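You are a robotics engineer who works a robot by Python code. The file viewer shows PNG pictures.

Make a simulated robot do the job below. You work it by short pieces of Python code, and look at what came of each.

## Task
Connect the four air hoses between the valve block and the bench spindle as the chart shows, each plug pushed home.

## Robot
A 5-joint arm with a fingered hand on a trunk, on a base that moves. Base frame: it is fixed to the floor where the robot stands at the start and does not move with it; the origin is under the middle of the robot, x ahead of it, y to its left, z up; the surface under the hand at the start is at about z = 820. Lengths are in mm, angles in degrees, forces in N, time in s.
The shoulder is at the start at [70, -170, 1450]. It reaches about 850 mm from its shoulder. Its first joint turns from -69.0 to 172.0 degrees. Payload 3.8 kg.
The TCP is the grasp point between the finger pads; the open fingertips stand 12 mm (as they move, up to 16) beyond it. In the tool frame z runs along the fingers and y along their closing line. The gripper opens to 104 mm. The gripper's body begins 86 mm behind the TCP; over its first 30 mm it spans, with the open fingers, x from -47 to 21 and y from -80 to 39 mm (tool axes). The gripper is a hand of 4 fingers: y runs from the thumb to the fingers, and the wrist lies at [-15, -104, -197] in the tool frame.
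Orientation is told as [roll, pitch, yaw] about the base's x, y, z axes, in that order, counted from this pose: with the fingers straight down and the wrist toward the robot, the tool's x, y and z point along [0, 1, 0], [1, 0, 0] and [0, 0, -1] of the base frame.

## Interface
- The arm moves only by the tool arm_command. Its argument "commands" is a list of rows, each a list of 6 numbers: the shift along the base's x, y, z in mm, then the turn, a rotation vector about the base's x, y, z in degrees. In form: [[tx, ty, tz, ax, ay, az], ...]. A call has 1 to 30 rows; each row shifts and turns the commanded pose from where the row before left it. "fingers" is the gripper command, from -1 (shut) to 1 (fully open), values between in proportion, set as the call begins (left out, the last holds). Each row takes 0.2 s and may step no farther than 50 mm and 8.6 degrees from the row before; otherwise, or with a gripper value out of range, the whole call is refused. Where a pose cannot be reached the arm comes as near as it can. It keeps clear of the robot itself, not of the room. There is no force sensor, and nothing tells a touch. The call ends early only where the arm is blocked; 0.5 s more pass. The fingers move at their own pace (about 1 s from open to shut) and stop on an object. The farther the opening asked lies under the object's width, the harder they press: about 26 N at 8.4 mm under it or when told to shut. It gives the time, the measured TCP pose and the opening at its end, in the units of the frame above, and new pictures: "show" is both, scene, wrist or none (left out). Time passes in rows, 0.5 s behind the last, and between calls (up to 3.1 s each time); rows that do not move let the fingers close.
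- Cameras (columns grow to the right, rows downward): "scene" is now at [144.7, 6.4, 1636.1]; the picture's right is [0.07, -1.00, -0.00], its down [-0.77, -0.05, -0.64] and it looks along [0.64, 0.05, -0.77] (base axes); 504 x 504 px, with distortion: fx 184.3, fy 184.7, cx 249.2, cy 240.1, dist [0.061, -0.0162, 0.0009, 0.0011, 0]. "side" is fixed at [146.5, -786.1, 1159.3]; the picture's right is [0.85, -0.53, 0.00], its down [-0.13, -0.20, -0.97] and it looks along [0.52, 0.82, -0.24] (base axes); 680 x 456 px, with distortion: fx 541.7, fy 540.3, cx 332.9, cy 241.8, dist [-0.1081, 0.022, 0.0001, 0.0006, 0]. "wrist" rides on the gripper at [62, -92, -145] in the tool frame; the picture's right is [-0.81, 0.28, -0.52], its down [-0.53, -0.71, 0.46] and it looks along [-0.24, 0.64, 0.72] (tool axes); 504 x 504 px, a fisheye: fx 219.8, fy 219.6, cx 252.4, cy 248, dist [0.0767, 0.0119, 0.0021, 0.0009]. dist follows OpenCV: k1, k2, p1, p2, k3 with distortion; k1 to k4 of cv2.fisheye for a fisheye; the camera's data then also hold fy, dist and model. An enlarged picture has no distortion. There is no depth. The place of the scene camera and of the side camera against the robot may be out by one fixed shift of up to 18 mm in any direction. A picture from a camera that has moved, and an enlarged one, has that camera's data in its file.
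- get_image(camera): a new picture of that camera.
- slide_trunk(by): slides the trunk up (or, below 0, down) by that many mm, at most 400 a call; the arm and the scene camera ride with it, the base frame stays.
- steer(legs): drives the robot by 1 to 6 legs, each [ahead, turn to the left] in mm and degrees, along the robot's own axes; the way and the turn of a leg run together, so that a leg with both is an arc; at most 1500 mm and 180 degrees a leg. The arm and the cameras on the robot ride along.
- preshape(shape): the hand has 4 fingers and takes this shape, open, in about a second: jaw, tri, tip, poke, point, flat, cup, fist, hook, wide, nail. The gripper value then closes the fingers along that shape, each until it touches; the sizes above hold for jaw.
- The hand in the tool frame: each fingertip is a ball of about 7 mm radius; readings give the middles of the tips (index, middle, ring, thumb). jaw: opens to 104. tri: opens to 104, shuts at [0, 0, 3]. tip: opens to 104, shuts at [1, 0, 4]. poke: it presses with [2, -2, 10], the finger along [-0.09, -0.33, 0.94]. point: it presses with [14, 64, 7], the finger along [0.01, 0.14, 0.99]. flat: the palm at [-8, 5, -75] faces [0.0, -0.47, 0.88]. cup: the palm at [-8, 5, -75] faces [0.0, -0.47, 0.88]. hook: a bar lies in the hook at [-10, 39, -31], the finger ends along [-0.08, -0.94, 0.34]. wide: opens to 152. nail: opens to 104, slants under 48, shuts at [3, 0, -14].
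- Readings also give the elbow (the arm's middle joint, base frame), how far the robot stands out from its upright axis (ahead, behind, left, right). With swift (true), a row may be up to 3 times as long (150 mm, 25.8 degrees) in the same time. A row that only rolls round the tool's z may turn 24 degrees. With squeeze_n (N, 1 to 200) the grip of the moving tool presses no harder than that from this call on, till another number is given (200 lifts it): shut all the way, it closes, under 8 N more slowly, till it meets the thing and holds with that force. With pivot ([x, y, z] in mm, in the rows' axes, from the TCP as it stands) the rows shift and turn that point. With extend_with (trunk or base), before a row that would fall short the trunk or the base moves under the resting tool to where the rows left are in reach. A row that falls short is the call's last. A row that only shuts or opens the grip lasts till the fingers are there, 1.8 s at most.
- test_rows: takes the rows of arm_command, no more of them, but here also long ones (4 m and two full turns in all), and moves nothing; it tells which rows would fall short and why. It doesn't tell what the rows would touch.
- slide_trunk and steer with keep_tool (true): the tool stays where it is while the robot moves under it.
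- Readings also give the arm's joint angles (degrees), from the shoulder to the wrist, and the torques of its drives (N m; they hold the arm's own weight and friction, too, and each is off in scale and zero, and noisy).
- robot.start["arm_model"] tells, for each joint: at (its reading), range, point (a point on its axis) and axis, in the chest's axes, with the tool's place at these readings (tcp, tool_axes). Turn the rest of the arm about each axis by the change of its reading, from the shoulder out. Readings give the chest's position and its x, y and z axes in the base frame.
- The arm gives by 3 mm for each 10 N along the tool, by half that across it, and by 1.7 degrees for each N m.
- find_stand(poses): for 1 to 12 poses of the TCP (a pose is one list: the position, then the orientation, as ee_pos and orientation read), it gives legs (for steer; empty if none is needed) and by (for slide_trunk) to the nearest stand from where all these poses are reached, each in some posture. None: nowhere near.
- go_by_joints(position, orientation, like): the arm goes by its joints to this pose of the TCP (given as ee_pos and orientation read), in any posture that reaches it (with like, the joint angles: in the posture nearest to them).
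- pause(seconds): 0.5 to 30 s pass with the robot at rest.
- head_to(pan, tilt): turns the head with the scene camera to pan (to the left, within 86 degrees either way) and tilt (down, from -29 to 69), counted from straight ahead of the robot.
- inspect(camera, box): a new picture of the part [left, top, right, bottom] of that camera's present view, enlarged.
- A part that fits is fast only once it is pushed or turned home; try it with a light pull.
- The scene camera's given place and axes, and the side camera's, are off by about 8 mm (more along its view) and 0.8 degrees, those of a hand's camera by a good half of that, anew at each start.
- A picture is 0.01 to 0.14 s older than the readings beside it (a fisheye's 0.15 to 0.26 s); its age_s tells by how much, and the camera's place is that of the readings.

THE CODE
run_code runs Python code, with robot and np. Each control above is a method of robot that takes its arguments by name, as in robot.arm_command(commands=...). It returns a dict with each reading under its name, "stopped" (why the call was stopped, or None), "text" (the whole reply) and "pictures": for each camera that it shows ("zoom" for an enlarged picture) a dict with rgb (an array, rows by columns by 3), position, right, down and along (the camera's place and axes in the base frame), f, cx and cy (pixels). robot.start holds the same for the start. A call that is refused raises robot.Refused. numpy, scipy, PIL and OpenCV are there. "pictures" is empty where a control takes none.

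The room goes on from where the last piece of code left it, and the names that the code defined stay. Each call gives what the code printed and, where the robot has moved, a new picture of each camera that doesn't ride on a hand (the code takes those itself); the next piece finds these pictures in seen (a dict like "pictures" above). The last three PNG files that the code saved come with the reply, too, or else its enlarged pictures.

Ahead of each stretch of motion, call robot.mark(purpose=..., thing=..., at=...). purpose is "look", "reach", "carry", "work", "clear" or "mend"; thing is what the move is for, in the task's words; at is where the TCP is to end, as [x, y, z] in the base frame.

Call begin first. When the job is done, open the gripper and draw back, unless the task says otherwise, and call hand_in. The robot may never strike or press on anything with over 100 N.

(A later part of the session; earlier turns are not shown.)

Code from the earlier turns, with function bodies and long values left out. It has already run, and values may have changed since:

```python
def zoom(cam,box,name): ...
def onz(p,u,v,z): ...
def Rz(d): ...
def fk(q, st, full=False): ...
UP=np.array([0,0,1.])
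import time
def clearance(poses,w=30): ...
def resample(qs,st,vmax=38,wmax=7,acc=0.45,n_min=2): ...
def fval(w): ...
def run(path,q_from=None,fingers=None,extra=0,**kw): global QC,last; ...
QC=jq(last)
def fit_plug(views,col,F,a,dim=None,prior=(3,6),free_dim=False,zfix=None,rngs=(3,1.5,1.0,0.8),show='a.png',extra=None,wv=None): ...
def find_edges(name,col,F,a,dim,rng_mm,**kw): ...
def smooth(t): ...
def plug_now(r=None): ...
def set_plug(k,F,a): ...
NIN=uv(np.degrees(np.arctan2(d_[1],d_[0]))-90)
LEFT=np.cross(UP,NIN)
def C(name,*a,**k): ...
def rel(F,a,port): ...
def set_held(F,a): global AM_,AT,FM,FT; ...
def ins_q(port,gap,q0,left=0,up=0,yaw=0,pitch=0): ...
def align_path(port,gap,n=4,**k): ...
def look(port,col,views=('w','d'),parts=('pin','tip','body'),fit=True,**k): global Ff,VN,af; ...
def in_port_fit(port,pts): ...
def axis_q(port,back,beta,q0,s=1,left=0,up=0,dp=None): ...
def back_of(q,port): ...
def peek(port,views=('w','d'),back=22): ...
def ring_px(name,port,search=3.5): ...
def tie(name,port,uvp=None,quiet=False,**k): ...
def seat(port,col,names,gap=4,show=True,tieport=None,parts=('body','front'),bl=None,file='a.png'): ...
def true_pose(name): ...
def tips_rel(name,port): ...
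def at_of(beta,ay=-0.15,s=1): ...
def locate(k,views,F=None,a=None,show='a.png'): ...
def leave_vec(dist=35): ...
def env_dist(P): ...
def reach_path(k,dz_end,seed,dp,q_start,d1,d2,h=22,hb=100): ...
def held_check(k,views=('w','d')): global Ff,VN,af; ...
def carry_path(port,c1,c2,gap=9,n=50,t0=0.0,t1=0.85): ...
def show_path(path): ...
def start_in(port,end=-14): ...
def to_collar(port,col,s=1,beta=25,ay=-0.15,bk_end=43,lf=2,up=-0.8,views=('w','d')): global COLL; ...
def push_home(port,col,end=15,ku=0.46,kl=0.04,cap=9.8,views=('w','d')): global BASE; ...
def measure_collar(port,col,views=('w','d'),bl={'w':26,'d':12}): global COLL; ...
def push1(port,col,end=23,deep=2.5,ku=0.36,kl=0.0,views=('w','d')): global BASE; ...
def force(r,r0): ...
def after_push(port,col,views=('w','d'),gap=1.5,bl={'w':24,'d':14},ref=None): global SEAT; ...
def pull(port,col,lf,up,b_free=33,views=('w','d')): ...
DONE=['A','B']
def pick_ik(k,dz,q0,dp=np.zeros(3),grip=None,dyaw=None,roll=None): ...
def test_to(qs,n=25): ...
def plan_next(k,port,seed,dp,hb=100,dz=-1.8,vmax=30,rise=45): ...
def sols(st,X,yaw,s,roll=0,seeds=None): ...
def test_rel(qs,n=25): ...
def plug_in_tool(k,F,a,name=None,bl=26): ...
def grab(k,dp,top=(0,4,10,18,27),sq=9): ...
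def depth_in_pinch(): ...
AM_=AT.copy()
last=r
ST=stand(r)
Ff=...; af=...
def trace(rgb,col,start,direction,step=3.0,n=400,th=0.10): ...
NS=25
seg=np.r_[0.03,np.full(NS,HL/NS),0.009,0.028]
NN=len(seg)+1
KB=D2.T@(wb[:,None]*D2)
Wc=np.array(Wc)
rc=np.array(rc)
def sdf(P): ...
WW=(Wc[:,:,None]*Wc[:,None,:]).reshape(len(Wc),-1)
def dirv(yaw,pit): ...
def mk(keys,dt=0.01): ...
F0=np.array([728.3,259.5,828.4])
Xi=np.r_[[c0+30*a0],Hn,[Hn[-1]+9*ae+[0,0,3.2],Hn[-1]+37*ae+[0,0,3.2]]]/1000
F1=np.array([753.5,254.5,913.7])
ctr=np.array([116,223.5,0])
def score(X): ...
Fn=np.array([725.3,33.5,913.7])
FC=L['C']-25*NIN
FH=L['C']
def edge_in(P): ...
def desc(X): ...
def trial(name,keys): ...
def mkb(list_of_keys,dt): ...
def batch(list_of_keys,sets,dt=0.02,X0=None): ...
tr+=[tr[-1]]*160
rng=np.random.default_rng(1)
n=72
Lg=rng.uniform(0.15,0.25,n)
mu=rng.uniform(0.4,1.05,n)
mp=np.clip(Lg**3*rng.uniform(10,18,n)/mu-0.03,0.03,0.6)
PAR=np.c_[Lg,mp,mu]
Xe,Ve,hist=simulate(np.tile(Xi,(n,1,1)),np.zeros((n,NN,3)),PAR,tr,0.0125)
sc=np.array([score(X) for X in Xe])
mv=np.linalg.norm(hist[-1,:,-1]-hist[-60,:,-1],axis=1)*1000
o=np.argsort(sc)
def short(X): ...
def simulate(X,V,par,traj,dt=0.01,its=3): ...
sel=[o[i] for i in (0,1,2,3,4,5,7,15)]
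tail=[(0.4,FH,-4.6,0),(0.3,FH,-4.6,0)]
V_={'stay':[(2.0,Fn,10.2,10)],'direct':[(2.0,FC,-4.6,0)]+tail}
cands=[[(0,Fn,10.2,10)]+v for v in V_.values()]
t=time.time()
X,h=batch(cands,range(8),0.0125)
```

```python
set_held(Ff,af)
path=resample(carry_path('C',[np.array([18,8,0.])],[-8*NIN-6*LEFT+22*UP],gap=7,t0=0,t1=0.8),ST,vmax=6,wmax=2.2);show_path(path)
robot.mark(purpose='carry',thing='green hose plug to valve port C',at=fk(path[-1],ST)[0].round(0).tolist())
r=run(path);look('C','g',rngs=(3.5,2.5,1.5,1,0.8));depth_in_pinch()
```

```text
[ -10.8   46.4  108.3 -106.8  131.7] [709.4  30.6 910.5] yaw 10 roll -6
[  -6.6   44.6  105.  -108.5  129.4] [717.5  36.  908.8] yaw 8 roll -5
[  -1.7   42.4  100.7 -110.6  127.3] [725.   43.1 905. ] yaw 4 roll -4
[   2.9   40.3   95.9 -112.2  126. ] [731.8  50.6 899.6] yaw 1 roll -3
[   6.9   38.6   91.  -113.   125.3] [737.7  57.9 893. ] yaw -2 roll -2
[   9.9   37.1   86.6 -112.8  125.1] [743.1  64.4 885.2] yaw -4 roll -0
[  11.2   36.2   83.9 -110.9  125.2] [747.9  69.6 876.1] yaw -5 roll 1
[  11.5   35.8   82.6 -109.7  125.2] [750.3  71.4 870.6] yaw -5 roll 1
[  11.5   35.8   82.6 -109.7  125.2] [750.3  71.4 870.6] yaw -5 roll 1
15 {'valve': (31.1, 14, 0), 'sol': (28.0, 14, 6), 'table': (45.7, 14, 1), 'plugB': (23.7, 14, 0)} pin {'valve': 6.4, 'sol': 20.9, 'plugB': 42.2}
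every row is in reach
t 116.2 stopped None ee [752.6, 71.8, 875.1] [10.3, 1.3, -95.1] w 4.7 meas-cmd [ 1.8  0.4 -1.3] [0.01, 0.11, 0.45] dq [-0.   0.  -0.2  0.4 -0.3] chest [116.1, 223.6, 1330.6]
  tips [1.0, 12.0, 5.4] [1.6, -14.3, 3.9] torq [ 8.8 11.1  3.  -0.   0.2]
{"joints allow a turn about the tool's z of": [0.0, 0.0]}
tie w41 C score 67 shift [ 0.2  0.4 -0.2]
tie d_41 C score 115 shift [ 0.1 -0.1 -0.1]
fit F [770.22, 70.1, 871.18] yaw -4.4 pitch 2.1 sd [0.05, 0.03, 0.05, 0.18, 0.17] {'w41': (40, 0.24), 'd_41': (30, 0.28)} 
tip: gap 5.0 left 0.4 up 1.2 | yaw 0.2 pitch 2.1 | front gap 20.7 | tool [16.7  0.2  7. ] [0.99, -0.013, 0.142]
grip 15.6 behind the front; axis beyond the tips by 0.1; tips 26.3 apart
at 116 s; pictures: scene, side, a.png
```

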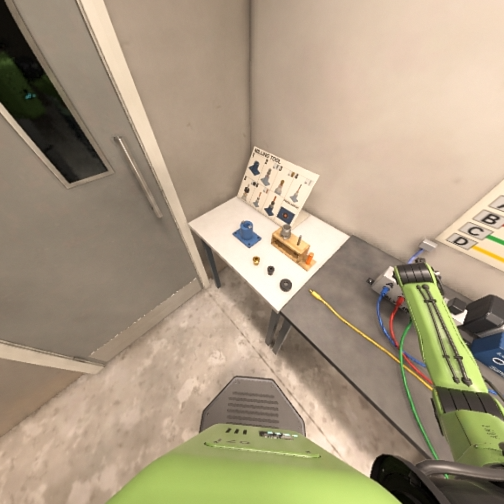

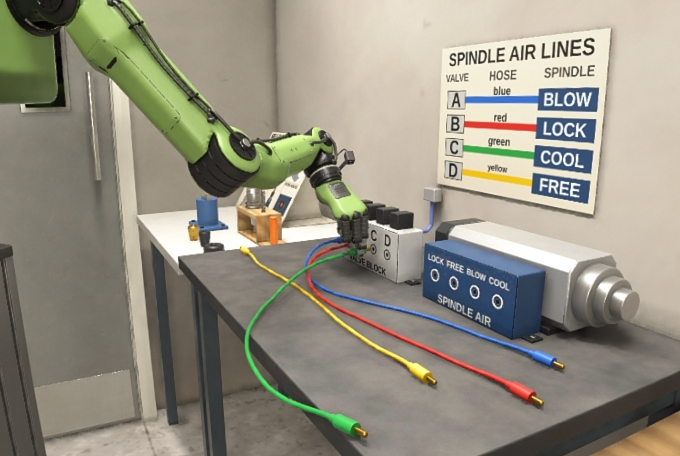

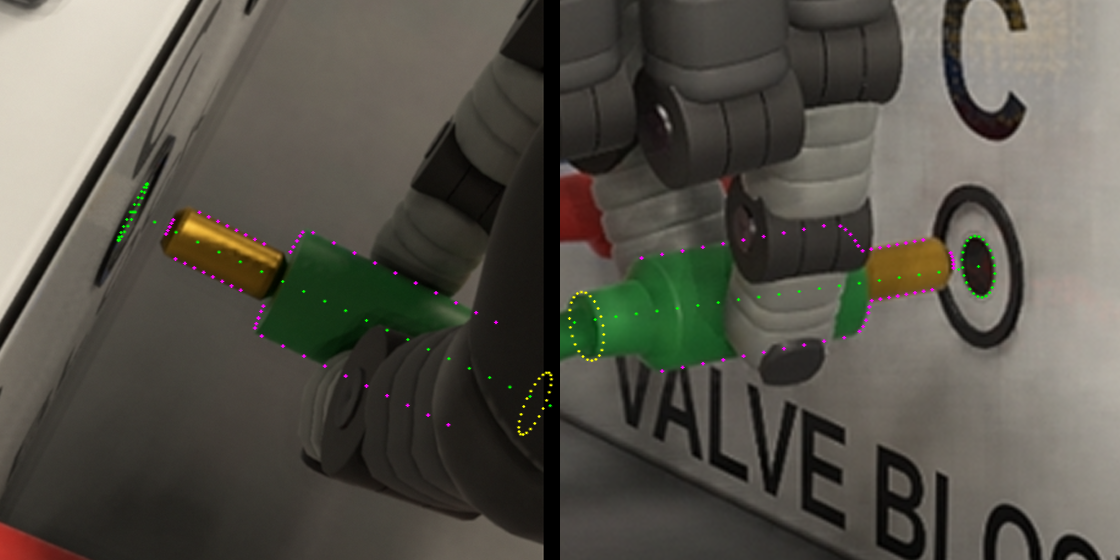

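```python
set_held(Ff,af);path=align_path('C',2.0,n=3);q=path[-1]
for g in (0.3,-2.5,-5.5,-8.5,-11.5,-13.5):
    q=ins_q('C',g,q,up=0.15*max(0,-g-5));path.append(q)
print(clearance([fk(q,ST) for q in path],12),path[-1])
robot.mark(purpose='work',thing='push green plug into valve port C',at=fk(path[-1],ST)[0].round(0).tolist())
r0=last;r=run(path);n=peek('C');print(force(last,r0))
```

```text
{'valve': (12.3, 8, 2), 'sol': (6.7, 8, 6), 'table': (45.8, 4, 1), 'plugB': (21.0, 4, 0)} [  16.2   35.8   75.9 -108.2  121.7]
t 118.4 stopped None ee [768.1, 68.7, 876.4] [8.2, 1.7, -95.6] w 5.7 meas-cmd [-1.3 -0.9 -1.4] [0.04, 0.07, 0.17] dq [-0.2 -0.  -0.1  0.3 -0. ] chest [115.1, 223.5, 1331.3]
  tips [1.0, 12.0, 5.4] [0.2, -12.8, 3.3] torq [12.3 13.   3.6  1.1  0.4]
{"joints allow a turn about the tool's z of": [0.0, 0.0]}
['w42', 'd_42'] tips(back,left,up) [[21.1, -13.1, 0.3], [21.8, 11.6, 3.0]]
(array([5.6, 0.7, 0.8]), array([ 1.1,  0.3, -0.4,  0. , -0. ]))
at 118 s; pictures: scene, side, a.png
```

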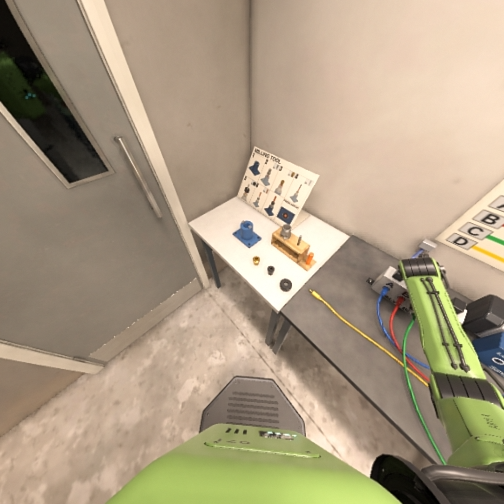

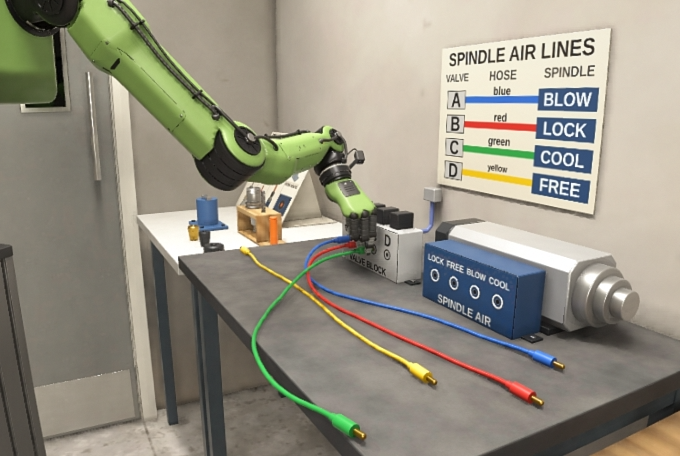

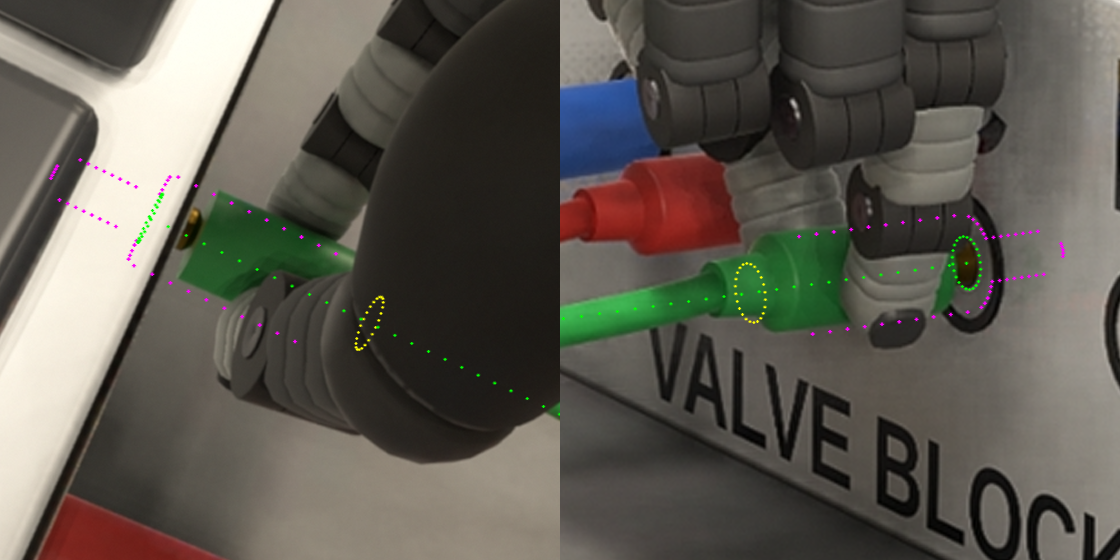

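```python
def to_collar(port,col,s=1,beta=25,ay=-0.15,bk_end=43,lf=2,up=-0.8,views=('w','d'),bl={'w':26,'d':12}):
    global COLL
    b0=back_of(QC,port);a1=at_of(beta,ay,s);path=[];q=QC
    for bk,t in ((b0[0]+2,0),(b0[0]+6,0.12),(b0[0]+0.5*(bk_end-b0[0]),0.45),(b0[0]+0.8*(bk_end-b0[0]),0.8),(bk_end,1)):
        at=AM_+(a1-AM_)*t;at/=np.linalg.norm(at);q=axis_q(port,bk,at,q,left=b0[1]+(lf-b0[1])*t,up=b0[2]+(up-b0[2])*t);path.append(q)
    print(clearance([fk(q,ST) for q in path],21),path[-1])
    r=run(path,fingers=fval(21));COLL=dict(at=a1,r0=r);measure_collar(port,col,views,bl)
to_collar('C','g',lf=0,up=0,bk_end=43.5)
```

```text
{'valve': (14.3, 0, 2), 'sol': (8.6, 0, 6), 'table': (41.3, 4, 1), 'plugB': (16.7, 0, 0)} [   4.5   36.1   90.4 -105.4  144.7]
t 119.9 stopped None ee [748.0, 70.6, 873.3] [24.0, 7.0, -103.0] w 19.7 meas-cmd [ 2.5 -0.5 -0.5] [-0.06, -0.06, 0.27] dq [-0.1  0.1 -0.3  0.5 -0.2] chest [116.0, 224.2, 1331.3]
  tips [-0.2, 17.8, 3.7] [0.2, -19.4, 2.9] torq [ 7.8 10.5  2.9 -0.   0.2]
{"joints allow a turn about the tool's z of": [0.0, 0.0]}
['w43', 'd_43'] tips(back,left,up) [[44.1, -18.2, -2.9], [38.6, 18.2, 2.5]]
tie w43 C score 93 shift [-0.3  0.4 -0.2]
tie d_43 C score 103 shift [ 0.1 -0.1 -0.1]
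fit F [784.43, 68.52, 870.47] yaw -4.2 pitch 1.6 sd [0.05, 0.07, 0.08, 0.29, 0.5] {'w43': (30, 0.37), 'd_43': (27, 0.4)} 
tip: gap -9.3 left -0.0 up 0.3 | yaw 0.4 pitch 1.6 | front gap 6.4 | tool [31.4 -5.8 17.9] [0.906, -0.155, 0.393]
tips [[44.4, -17.9, -3.1], [38.9, 18.5, 2.3]] mid [41.7  0.3 -0.4] collar [42.3 -0.4 -1.1] deeper by -0.7, toward index by -0.7
at 120 s; pictures: scene, side, a.png
```

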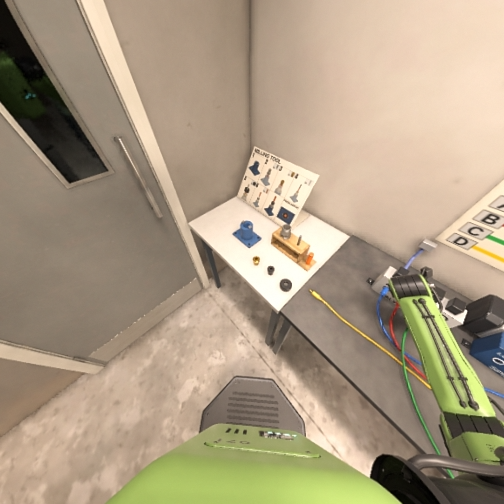

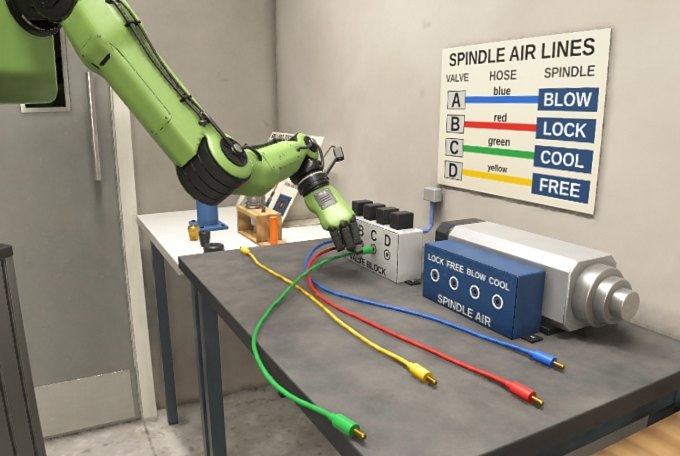

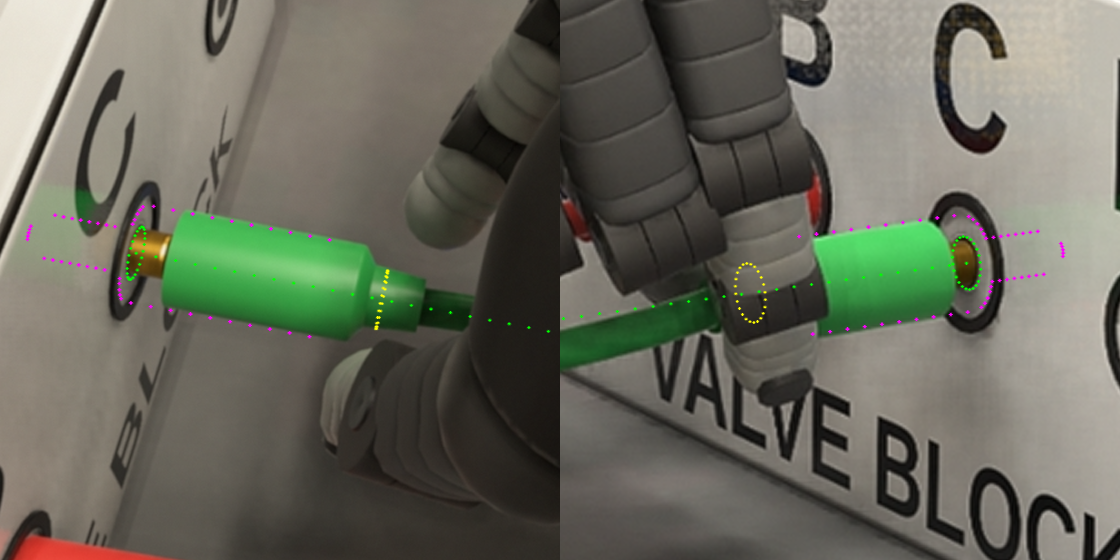

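```python
def push1(port,col,over=10,deep=0.8,ku=0.2,kl=0.2,views=('w','d'),sq=24,bl={'w':24,'d':14}):
    c=COLL;d=(c['collar']-c['mid'])[1:]+deep*c['zt'];lf=c['cmd'][1]+d[0];up=c['cmd'][2]+d[1];db=c['cmd'][0]-c['mid'][0];b0=c['gap']+36;bc=c['gap']+33.5
    COLL.update(lf=lf,up=up,db=db);path=[];q=QC;print('base',np.array([lf,up,db]))
    for bk in (b0,b0,b0,*np.linspace(b0-1.5,bc-over,5)):
        o=max(0,bc-bk);q=axis_q(port,bk+db,c['at'],q,left=lf+kl*o,up=up+ku*o);path.append(q)
    robot.mark(purpose='work',thing=f'push plug home in port {port}',at=fk(axis_q(port,33,c['at'],q),ST)[0].round(0).tolist())
    r=run(path,fingers=-1,squeeze_n=sq);after_push(port,col,views,gap=c['gap']-1,bl=bl);print('force',force(last,c['r0'])[0])
def push2(port,col,adv,dl,du,views=('w','d'),gap=2,n=4,bl={'w':24,'d':14}):
    b=back_of(QC,port);path=[];q=QC
    for t in np.arange(1,n+1)/n: q=axis_q(port,b[0]-adv*t,COLL['at'],q,left=b[1]+dl*min(1,1.3*t),up=b[2]+du*min(1,1.15*t));path.append(q)
    r=run(path);after_push(port,col,views,gap=gap,bl=bl);print('force',force(last,COLL['r0'])[0])
push1('C','g')
```

```text
base [-0.6 -1.5  1.8]
t 121.9 stopped None ee [752.0, 71.0, 872.5] [23.6, 7.2, -103.4] w 0.0 meas-cmd [-5.4 -0.5 -1.7] [-0.13, 0.31, -0.08] dq [-0.4 -0.2  0.1 -0.1  0. ] chest [113.9, 223.9, 1330.0]
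  tips [1.4, 9.2, 5.4] [-3.6, -7.9, 2.2] torq [13.6 14.6  4.2  2.6  0.4]
{"joints allow a turn about the tool's z of": [0.0, 0.0]}
['w44', 'd_44'] tips(back,left,up) [[36.8, -9.2, -3.6], [40.0, 8.3, -0.5]]
tie w44 C score 91 shift [-0.3  0.6 -0.3]
tie d_44 C score 92 shift [ 0.1 -0.1 -0.1]
fit F [786.05, 68.13, 870.64] yaw -2.7 pitch 1.4 sd [0.05, 0.06, 0.08, 0.29, 0.5] {'w44': (30, 0.22), 'd_44': (29, 0.5)} 
tip: gap -10.9 left 0.1 up 0.4 | yaw 1.9 pitch 1.4 | front gap 4.7 | tool [30.  -4.8 15.8] [0.9, -0.187, 0.393]
tips [[37.2, -8.6, -3.9], [40.4, 8.9, -0.9]] mid [38.8  0.1 -2.4] collar [-1.6 -0.8] cmd [31.7  1.4  0.5]
force [12.8  2.7 -0.7]
at 122 s; pictures: scene, side, a.png
```

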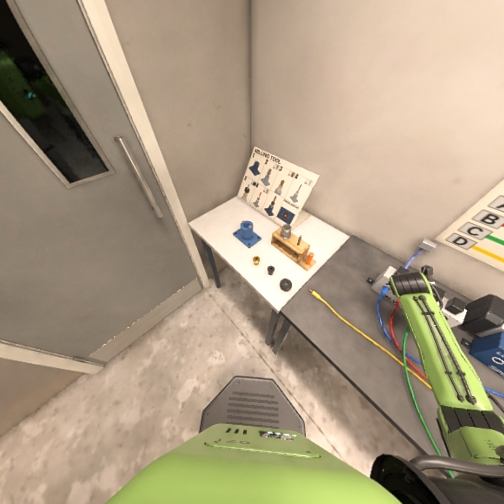

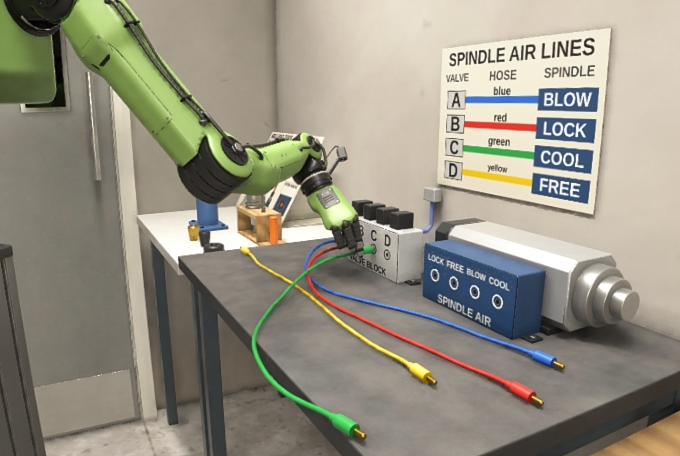

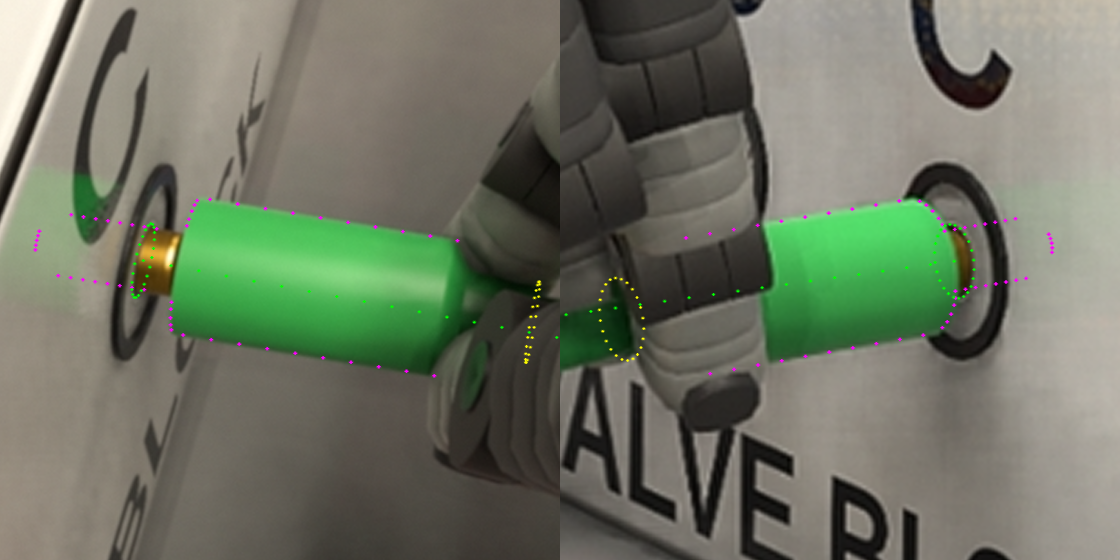

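```python
push2('C','g',12.5,3.0,2.8,gap=1,n=5)
```

```text
t 123.2 stopped None ee [758.1, 71.4, 873.8] [22.8, 7.2, -103.8] w 0.0 meas-cmd [-12.   -2.1  -3.2] [-0.43, 1.12, -0.37] dq [-0.7 -0.4  0.1 -0.9  0. ] chest [111.1, 224.2, 1331.4]
  tips [1.1, 10.8, 5.1] [-5.1, -6.5, 1.3] torq [19.6 19.5  6.2  5.3  0.8]
{"joints allow a turn about the tool's z of": [0.0, 0.0]}
['w45', 'd_45'] tips(back,left,up) [[31.5, -9.9, -2.4], [35.9, 8.1, 0.9]]
tie w45 C score 61 shift [ 1.7 -0.2  0.3]
tie d_45 C score 89 shift [ 0.2 -0.1  0. ]
fit F [791.05, 67.88, 871.15] yaw -3.8 pitch 0.8 sd [0.07, 0.07, 0.09, 0.33, 0.52] {'w45': (28, 0.51), 'd_45': (29, 0.45)} 
tip: gap -15.9 left -0.0 up 0.8 | yaw 0.8 pitch 0.8 | front gap -0.3 | tool [29.  -4.1 15.7] [0.905, -0.175, 0.388]
tips [[29.8, -9.9, -2.1], [34.2, 8.0, 1.2]] mid [32.  -1.  -0.4] collar [-0.7  0. ] cmd [19.2  4.4  3.3]
force [26.2  4.1  1.5]
at 123 s; pictures: scene, side, a.png
```

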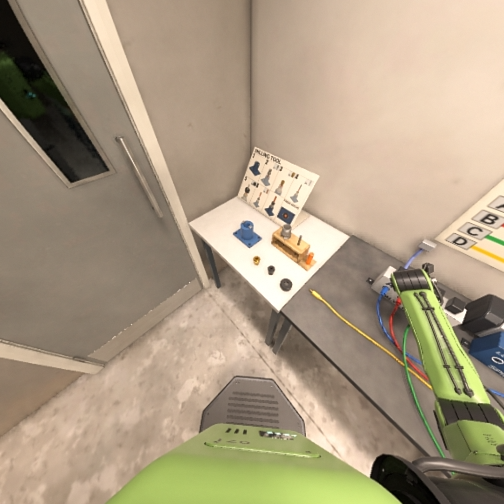

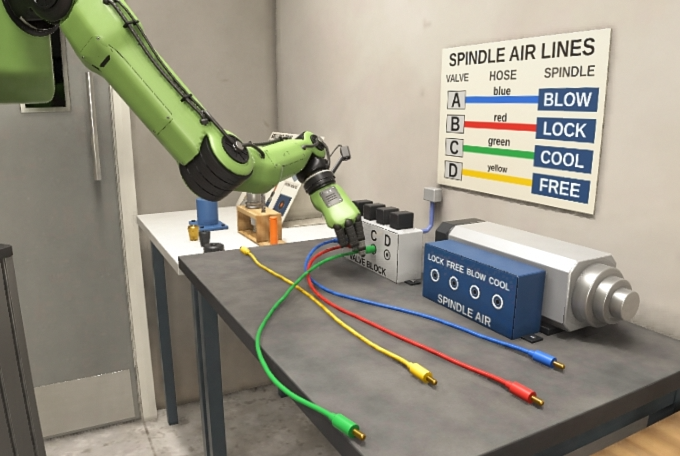

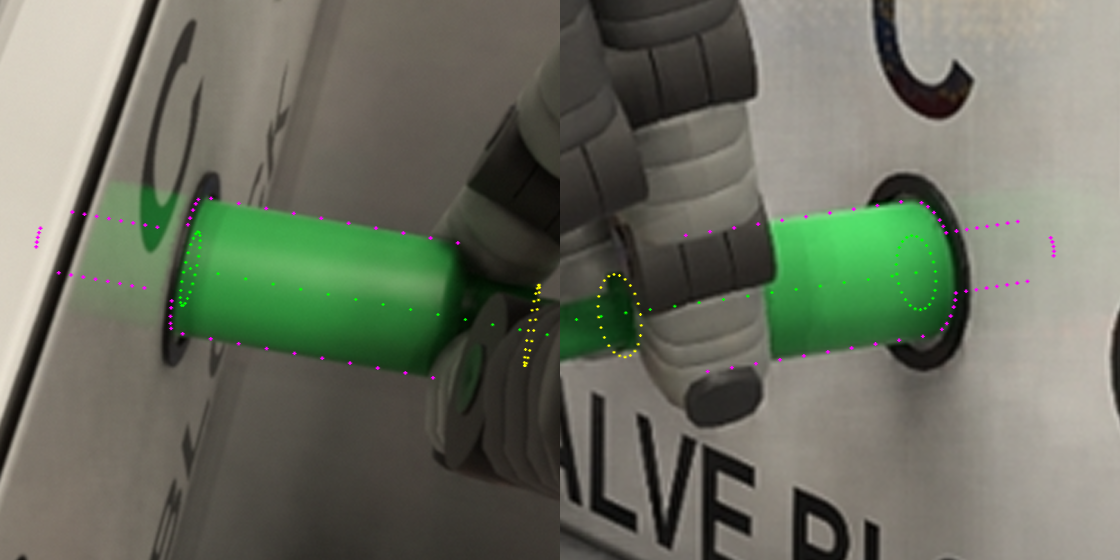

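```python
import inspect as _i
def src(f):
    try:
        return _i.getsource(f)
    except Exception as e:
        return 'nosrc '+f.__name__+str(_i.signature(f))
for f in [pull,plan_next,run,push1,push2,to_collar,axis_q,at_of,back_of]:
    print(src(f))
print(COLL, DONE, QC, ST)
print(last['text'])
```

```text
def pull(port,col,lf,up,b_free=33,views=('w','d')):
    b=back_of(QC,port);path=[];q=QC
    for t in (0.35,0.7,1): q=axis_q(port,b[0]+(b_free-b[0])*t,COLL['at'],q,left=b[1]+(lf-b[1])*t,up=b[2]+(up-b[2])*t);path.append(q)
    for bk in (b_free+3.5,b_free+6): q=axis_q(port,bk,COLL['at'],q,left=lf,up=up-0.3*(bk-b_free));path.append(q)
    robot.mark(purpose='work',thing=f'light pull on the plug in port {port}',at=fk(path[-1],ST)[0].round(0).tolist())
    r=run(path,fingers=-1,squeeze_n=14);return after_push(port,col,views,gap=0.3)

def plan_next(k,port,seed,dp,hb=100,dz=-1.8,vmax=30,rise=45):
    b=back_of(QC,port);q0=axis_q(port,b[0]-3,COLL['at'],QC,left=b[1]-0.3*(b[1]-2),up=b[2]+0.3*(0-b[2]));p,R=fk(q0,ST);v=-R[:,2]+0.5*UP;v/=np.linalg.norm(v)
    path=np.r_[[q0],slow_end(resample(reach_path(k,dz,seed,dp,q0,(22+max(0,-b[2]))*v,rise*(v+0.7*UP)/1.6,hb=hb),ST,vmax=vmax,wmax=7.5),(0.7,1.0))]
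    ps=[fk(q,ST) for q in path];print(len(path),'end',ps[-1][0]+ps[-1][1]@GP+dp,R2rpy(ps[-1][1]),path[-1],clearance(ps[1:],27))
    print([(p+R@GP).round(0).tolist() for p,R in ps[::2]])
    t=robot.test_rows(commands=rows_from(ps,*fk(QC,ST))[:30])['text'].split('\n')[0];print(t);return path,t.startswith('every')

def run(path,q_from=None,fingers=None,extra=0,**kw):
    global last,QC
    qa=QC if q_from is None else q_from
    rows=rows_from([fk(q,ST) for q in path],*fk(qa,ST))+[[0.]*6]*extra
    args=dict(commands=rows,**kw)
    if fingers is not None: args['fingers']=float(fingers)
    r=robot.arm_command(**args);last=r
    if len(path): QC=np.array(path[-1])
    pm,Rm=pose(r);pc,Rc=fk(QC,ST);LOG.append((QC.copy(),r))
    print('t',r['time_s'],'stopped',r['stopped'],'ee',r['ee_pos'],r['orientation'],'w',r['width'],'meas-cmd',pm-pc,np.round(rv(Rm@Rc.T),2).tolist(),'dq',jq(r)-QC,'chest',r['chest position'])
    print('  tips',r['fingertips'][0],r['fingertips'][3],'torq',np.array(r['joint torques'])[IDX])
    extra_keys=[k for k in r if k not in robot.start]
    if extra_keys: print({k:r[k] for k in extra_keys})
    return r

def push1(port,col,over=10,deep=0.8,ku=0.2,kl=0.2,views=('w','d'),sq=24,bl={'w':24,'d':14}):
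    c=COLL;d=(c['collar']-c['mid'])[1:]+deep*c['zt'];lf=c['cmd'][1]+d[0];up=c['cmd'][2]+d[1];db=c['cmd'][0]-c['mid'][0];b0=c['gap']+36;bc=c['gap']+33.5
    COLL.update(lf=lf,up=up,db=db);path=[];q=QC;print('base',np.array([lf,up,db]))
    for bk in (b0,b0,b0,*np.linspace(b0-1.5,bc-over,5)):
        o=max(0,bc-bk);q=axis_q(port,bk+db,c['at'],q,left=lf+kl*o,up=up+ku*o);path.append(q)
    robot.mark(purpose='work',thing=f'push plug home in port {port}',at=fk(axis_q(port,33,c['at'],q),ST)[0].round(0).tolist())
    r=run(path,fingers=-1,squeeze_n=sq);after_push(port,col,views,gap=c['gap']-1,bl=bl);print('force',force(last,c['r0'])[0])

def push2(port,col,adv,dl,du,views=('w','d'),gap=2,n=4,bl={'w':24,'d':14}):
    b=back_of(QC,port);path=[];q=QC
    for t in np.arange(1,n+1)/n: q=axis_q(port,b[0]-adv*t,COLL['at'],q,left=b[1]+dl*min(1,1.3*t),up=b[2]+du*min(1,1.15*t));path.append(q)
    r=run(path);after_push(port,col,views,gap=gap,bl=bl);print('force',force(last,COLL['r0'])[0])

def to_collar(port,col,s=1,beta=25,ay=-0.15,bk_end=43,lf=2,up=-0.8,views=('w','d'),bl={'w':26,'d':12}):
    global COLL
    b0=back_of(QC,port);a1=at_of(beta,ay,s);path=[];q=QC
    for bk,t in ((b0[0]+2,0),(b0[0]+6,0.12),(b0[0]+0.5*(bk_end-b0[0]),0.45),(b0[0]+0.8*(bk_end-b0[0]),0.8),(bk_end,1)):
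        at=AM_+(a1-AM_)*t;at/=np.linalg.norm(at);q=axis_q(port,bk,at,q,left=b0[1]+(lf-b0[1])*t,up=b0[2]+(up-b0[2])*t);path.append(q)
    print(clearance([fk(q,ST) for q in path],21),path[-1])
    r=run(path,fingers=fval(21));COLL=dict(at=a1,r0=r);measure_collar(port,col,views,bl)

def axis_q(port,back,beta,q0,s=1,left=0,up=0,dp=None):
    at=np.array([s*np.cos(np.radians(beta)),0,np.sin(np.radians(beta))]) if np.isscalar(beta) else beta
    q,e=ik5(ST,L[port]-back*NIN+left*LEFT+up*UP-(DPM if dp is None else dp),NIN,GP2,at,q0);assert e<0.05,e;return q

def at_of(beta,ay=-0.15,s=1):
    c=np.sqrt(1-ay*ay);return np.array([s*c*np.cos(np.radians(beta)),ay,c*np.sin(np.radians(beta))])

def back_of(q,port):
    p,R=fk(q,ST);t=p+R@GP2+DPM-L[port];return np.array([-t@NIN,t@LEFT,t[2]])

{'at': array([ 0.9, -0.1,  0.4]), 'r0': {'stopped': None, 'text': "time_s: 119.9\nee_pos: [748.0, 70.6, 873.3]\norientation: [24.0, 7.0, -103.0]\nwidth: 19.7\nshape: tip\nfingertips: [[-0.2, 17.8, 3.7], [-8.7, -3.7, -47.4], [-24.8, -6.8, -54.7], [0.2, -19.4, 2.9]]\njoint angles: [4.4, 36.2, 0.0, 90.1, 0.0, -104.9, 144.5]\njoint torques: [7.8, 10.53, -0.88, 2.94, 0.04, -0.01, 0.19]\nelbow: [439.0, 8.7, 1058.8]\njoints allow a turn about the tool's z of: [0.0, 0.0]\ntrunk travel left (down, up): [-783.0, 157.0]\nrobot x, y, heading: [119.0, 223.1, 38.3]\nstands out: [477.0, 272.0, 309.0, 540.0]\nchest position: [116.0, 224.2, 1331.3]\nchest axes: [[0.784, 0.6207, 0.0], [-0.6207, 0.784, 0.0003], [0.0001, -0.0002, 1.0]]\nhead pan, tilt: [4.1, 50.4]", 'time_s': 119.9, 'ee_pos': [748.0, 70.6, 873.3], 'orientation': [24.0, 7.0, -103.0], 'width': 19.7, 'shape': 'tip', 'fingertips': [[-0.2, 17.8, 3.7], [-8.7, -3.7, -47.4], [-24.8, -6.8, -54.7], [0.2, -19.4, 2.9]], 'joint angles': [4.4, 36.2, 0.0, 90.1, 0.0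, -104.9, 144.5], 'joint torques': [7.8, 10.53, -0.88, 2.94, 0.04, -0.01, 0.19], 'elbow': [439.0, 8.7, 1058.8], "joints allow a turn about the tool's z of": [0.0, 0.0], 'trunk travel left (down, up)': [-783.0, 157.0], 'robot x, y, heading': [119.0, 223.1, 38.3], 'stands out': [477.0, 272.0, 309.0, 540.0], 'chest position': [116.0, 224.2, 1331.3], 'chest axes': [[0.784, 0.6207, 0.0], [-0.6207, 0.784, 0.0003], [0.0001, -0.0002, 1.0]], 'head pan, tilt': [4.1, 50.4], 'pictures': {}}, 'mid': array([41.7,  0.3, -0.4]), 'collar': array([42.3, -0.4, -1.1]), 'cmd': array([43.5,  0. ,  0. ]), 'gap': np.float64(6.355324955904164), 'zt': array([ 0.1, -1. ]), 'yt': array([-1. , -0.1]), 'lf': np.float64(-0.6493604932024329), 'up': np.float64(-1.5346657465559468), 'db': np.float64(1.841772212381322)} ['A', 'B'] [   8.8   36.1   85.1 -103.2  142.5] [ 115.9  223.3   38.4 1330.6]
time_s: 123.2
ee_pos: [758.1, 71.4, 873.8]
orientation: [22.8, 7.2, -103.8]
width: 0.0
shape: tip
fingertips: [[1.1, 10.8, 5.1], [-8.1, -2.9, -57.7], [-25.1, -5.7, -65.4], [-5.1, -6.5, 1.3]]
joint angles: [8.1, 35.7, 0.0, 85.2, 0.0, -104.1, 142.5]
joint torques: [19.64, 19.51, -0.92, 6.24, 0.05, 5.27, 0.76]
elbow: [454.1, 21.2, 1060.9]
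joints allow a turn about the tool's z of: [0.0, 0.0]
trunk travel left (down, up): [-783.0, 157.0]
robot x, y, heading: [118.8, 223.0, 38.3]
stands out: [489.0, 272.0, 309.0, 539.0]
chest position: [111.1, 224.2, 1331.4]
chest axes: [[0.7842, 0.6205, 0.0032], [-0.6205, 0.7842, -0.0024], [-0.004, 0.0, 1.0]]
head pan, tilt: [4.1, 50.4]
at 123 s; pictures: none, as the robot has not moved
```

```python
res=pull('C','g',-0.3,-1.0,b_free=34.5)
```

```text
t 124.6 stopped None ee [753.8, 70.4, 870.4] [24.3, 7.5, -103.0] w 0.0 meas-cmd [ 5.4 -0.2 -0.6] [0.18, -0.45, 0.23] dq [ 0.2  0.1 -0.5  0.8  0. ] chest [116.3, 224.2, 1331.9]
  tips [2.5, 7.9, 5.3] [-2.0, -8.7, 2.6] torq [ 4.6  8.5  1.8 -1.1 -0.1]
{"joints allow a turn about the tool's z of": [0.0, 0.0]}
['w46', 'd_46'] tips(back,left,up) [[33.7, -8.6, -5.0], [36.5, 8.4, -2.2]]
tie w46 C score 69 shift [ 0.6  0.9 -0.3]
tie d_46 C score 86 shift [ 0.2 -0.2 -0.1]
fit F [790.51, 67.85, 870.68] yaw -3.7 pitch 3.9 sd [0.05, 0.07, 0.09, 0.32, 0.49] {'w46': (27, 0.34), 'd_46': (29, 0.44)} 
tip: gap -15.4 left -0.1 up 1.2 | yaw 0.9 pitch 3.9 | front gap 0.2 | tool [32.9 -5.8 15.4] [0.916, -0.169, 0.363]
tips [[33.1, -7.7, -5.3], [35.9, 9.3, -2.5]] mid [34.5  0.8 -3.9] collar [-0.9 -2.4] cmd [40.5 -0.3 -2.8]
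at 125 s; pictures: scene, side, a.png
```

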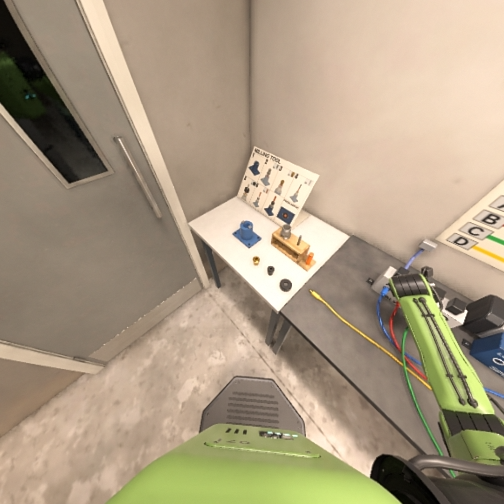

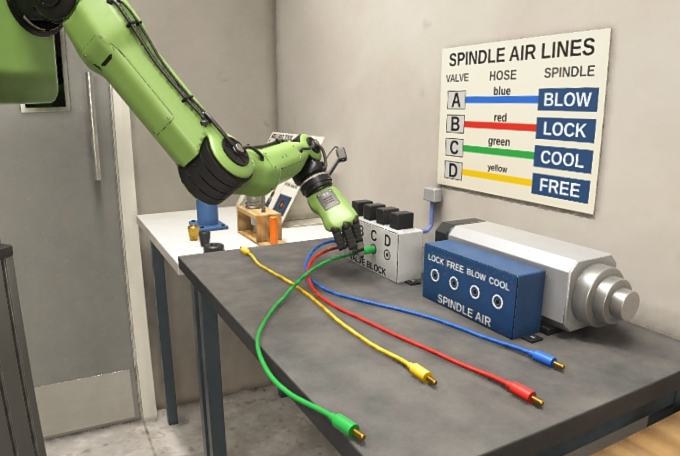

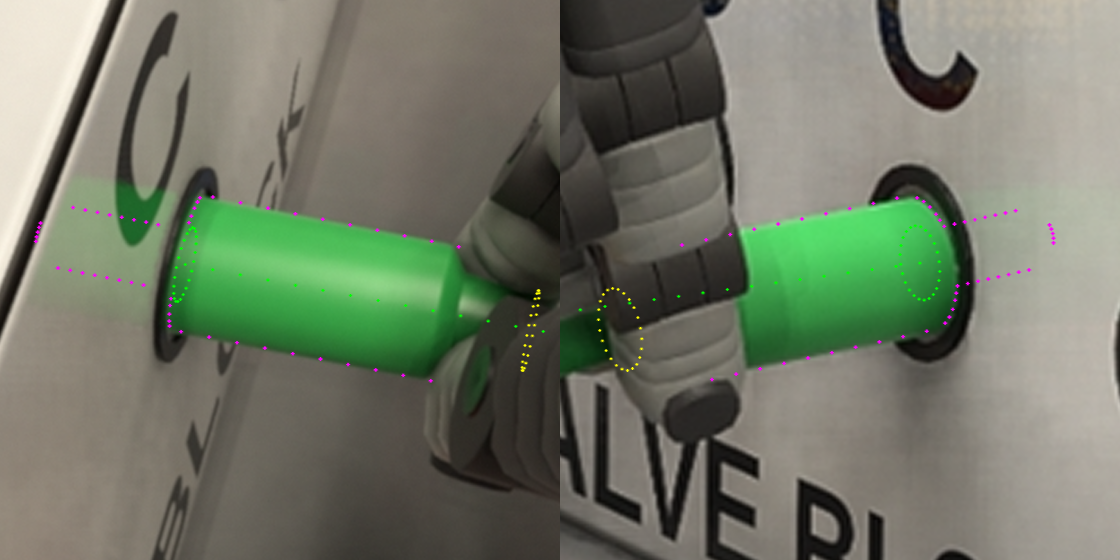

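```python
DONE=['A','B','C']
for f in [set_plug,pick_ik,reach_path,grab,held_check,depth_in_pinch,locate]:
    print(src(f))
zoom('side',[300,380,400,447],'d_g1');zoom('side',[380,335,470,395],'d_y1');zoom('side',[480,335,590,409],'d_rb1')
```

```text
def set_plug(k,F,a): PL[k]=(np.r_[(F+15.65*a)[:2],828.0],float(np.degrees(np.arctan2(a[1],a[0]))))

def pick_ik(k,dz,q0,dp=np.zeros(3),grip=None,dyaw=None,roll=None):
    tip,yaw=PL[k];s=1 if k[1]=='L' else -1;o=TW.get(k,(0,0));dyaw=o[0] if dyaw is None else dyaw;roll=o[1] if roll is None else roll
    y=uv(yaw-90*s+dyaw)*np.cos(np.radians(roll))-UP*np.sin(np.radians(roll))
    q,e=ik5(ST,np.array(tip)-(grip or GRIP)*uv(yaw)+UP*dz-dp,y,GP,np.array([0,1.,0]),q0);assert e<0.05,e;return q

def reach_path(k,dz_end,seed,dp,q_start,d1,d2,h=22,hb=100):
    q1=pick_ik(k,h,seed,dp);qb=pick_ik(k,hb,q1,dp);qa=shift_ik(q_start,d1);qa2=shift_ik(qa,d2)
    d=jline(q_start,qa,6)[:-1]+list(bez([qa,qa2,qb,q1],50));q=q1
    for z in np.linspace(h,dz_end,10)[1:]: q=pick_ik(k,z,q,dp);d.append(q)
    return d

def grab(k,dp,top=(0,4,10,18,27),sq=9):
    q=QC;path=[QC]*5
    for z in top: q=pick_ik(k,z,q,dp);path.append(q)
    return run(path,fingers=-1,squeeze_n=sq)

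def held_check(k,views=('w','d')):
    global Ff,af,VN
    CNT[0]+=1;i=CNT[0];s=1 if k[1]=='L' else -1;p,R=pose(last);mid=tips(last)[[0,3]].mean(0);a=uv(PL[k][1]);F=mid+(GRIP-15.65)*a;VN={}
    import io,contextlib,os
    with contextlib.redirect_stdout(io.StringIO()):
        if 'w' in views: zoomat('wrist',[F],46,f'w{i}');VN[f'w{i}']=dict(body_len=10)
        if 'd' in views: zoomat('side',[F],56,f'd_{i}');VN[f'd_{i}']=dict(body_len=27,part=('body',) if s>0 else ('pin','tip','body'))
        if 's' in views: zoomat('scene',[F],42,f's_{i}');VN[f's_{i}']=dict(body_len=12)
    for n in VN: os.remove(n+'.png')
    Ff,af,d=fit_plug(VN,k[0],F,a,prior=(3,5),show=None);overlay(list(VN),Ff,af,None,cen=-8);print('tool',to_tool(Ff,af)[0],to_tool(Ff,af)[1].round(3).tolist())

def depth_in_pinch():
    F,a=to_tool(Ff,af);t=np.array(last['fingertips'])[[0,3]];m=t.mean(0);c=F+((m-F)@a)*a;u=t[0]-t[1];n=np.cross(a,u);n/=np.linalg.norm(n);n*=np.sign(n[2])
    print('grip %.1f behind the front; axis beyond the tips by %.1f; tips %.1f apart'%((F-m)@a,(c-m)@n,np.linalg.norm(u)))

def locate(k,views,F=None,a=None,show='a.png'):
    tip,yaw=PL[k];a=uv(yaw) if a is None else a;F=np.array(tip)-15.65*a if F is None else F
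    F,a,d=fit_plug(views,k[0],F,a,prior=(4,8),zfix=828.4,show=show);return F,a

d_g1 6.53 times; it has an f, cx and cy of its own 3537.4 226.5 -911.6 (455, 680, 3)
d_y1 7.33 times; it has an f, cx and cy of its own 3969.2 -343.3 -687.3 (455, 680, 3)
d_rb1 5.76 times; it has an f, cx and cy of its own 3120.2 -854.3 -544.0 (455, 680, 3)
at 125 s; pictures: d_g1.png, d_y1.png, d_rb1.png
```

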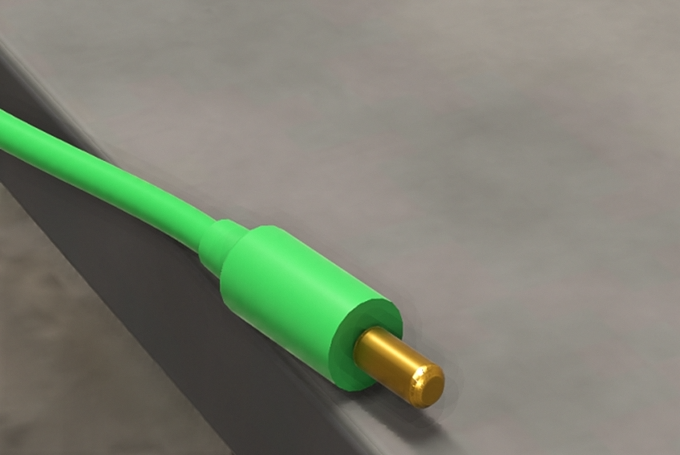

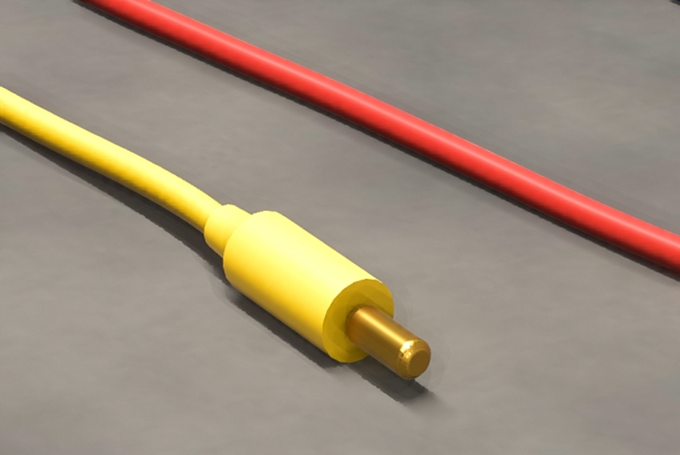

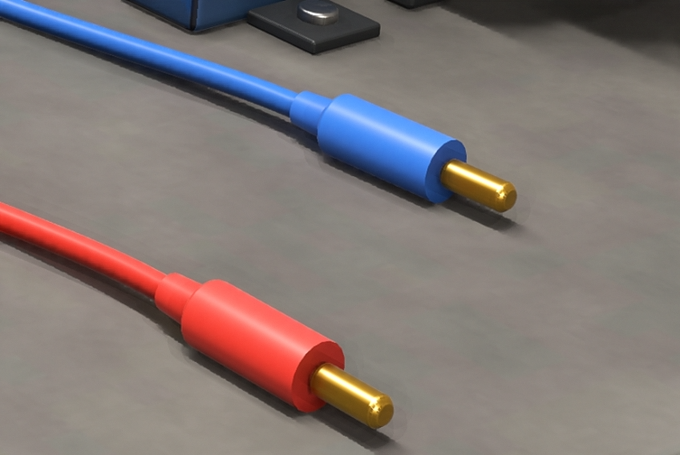

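```python
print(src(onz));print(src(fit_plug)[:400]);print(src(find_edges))
obs={'gR':('d_g1',(430,386),(227,247)),'yR':('d_y1',(417,358),(232,232)),'rR':('d_rb1',(381,411),(178,296)),'bR':('d_rb1',(506,197),(312,112))}
RES={}
for k,(n,ut,ub) in obs.items():
    t=onz(C(n),*ut,828.4);b=onz(C(n),*ub,828.4);a=(t-b)/np.linalg.norm(t-b);print(k,t,b,np.linalg.norm(t-b),np.degrees(np.arctan2(a[1],a[0])))
    F,a,d=fit_plug({n:dict(body_len=27,part=('pin','tip','body'))},k[0],t-15.65*a,a,prior=(4,8),zfix=828.4,show=f'f_{k}.png');RES[k]=(F,a)
```

```text
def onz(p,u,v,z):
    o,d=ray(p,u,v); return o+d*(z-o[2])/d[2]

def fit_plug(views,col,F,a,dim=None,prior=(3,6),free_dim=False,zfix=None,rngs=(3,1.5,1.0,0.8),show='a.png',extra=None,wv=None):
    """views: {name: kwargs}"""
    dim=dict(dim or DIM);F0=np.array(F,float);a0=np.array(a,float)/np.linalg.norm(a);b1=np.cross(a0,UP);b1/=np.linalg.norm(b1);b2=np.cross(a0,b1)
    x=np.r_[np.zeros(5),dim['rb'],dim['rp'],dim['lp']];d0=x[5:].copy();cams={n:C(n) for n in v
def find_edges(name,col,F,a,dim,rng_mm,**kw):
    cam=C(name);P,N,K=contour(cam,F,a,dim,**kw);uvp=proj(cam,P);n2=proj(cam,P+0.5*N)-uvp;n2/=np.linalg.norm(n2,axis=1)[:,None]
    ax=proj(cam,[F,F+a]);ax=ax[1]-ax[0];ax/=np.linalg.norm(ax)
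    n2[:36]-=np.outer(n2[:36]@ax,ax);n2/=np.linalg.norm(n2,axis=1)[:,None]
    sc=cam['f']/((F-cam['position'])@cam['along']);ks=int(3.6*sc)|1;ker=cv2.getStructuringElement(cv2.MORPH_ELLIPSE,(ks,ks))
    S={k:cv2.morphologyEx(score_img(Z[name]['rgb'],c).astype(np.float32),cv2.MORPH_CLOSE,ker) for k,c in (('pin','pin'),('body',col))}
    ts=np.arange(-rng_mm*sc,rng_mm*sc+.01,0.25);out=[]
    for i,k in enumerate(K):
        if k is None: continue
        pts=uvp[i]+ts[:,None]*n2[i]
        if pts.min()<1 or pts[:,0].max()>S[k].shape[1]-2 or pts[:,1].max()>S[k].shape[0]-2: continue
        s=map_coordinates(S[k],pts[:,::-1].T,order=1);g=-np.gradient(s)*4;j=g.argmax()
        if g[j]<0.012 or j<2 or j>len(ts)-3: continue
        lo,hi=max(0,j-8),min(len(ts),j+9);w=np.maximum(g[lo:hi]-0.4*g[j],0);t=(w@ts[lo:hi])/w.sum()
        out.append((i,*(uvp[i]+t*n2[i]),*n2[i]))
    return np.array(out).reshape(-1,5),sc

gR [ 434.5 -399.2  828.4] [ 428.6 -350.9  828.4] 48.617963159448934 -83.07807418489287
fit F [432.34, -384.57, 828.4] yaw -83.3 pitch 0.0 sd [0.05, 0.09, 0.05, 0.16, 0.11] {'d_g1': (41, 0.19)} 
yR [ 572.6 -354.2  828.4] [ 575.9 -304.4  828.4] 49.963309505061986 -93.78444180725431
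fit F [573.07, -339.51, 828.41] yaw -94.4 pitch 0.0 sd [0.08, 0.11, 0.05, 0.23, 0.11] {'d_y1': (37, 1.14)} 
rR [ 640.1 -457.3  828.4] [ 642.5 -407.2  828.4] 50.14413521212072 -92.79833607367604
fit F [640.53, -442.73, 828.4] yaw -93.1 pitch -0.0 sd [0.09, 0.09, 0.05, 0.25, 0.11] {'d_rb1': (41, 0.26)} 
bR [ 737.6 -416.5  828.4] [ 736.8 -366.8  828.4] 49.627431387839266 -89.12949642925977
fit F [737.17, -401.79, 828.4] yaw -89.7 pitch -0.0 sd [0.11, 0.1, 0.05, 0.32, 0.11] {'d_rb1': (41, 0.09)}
at 125 s; pictures: f_yR.png, f_rR.png, f_bR.png
```

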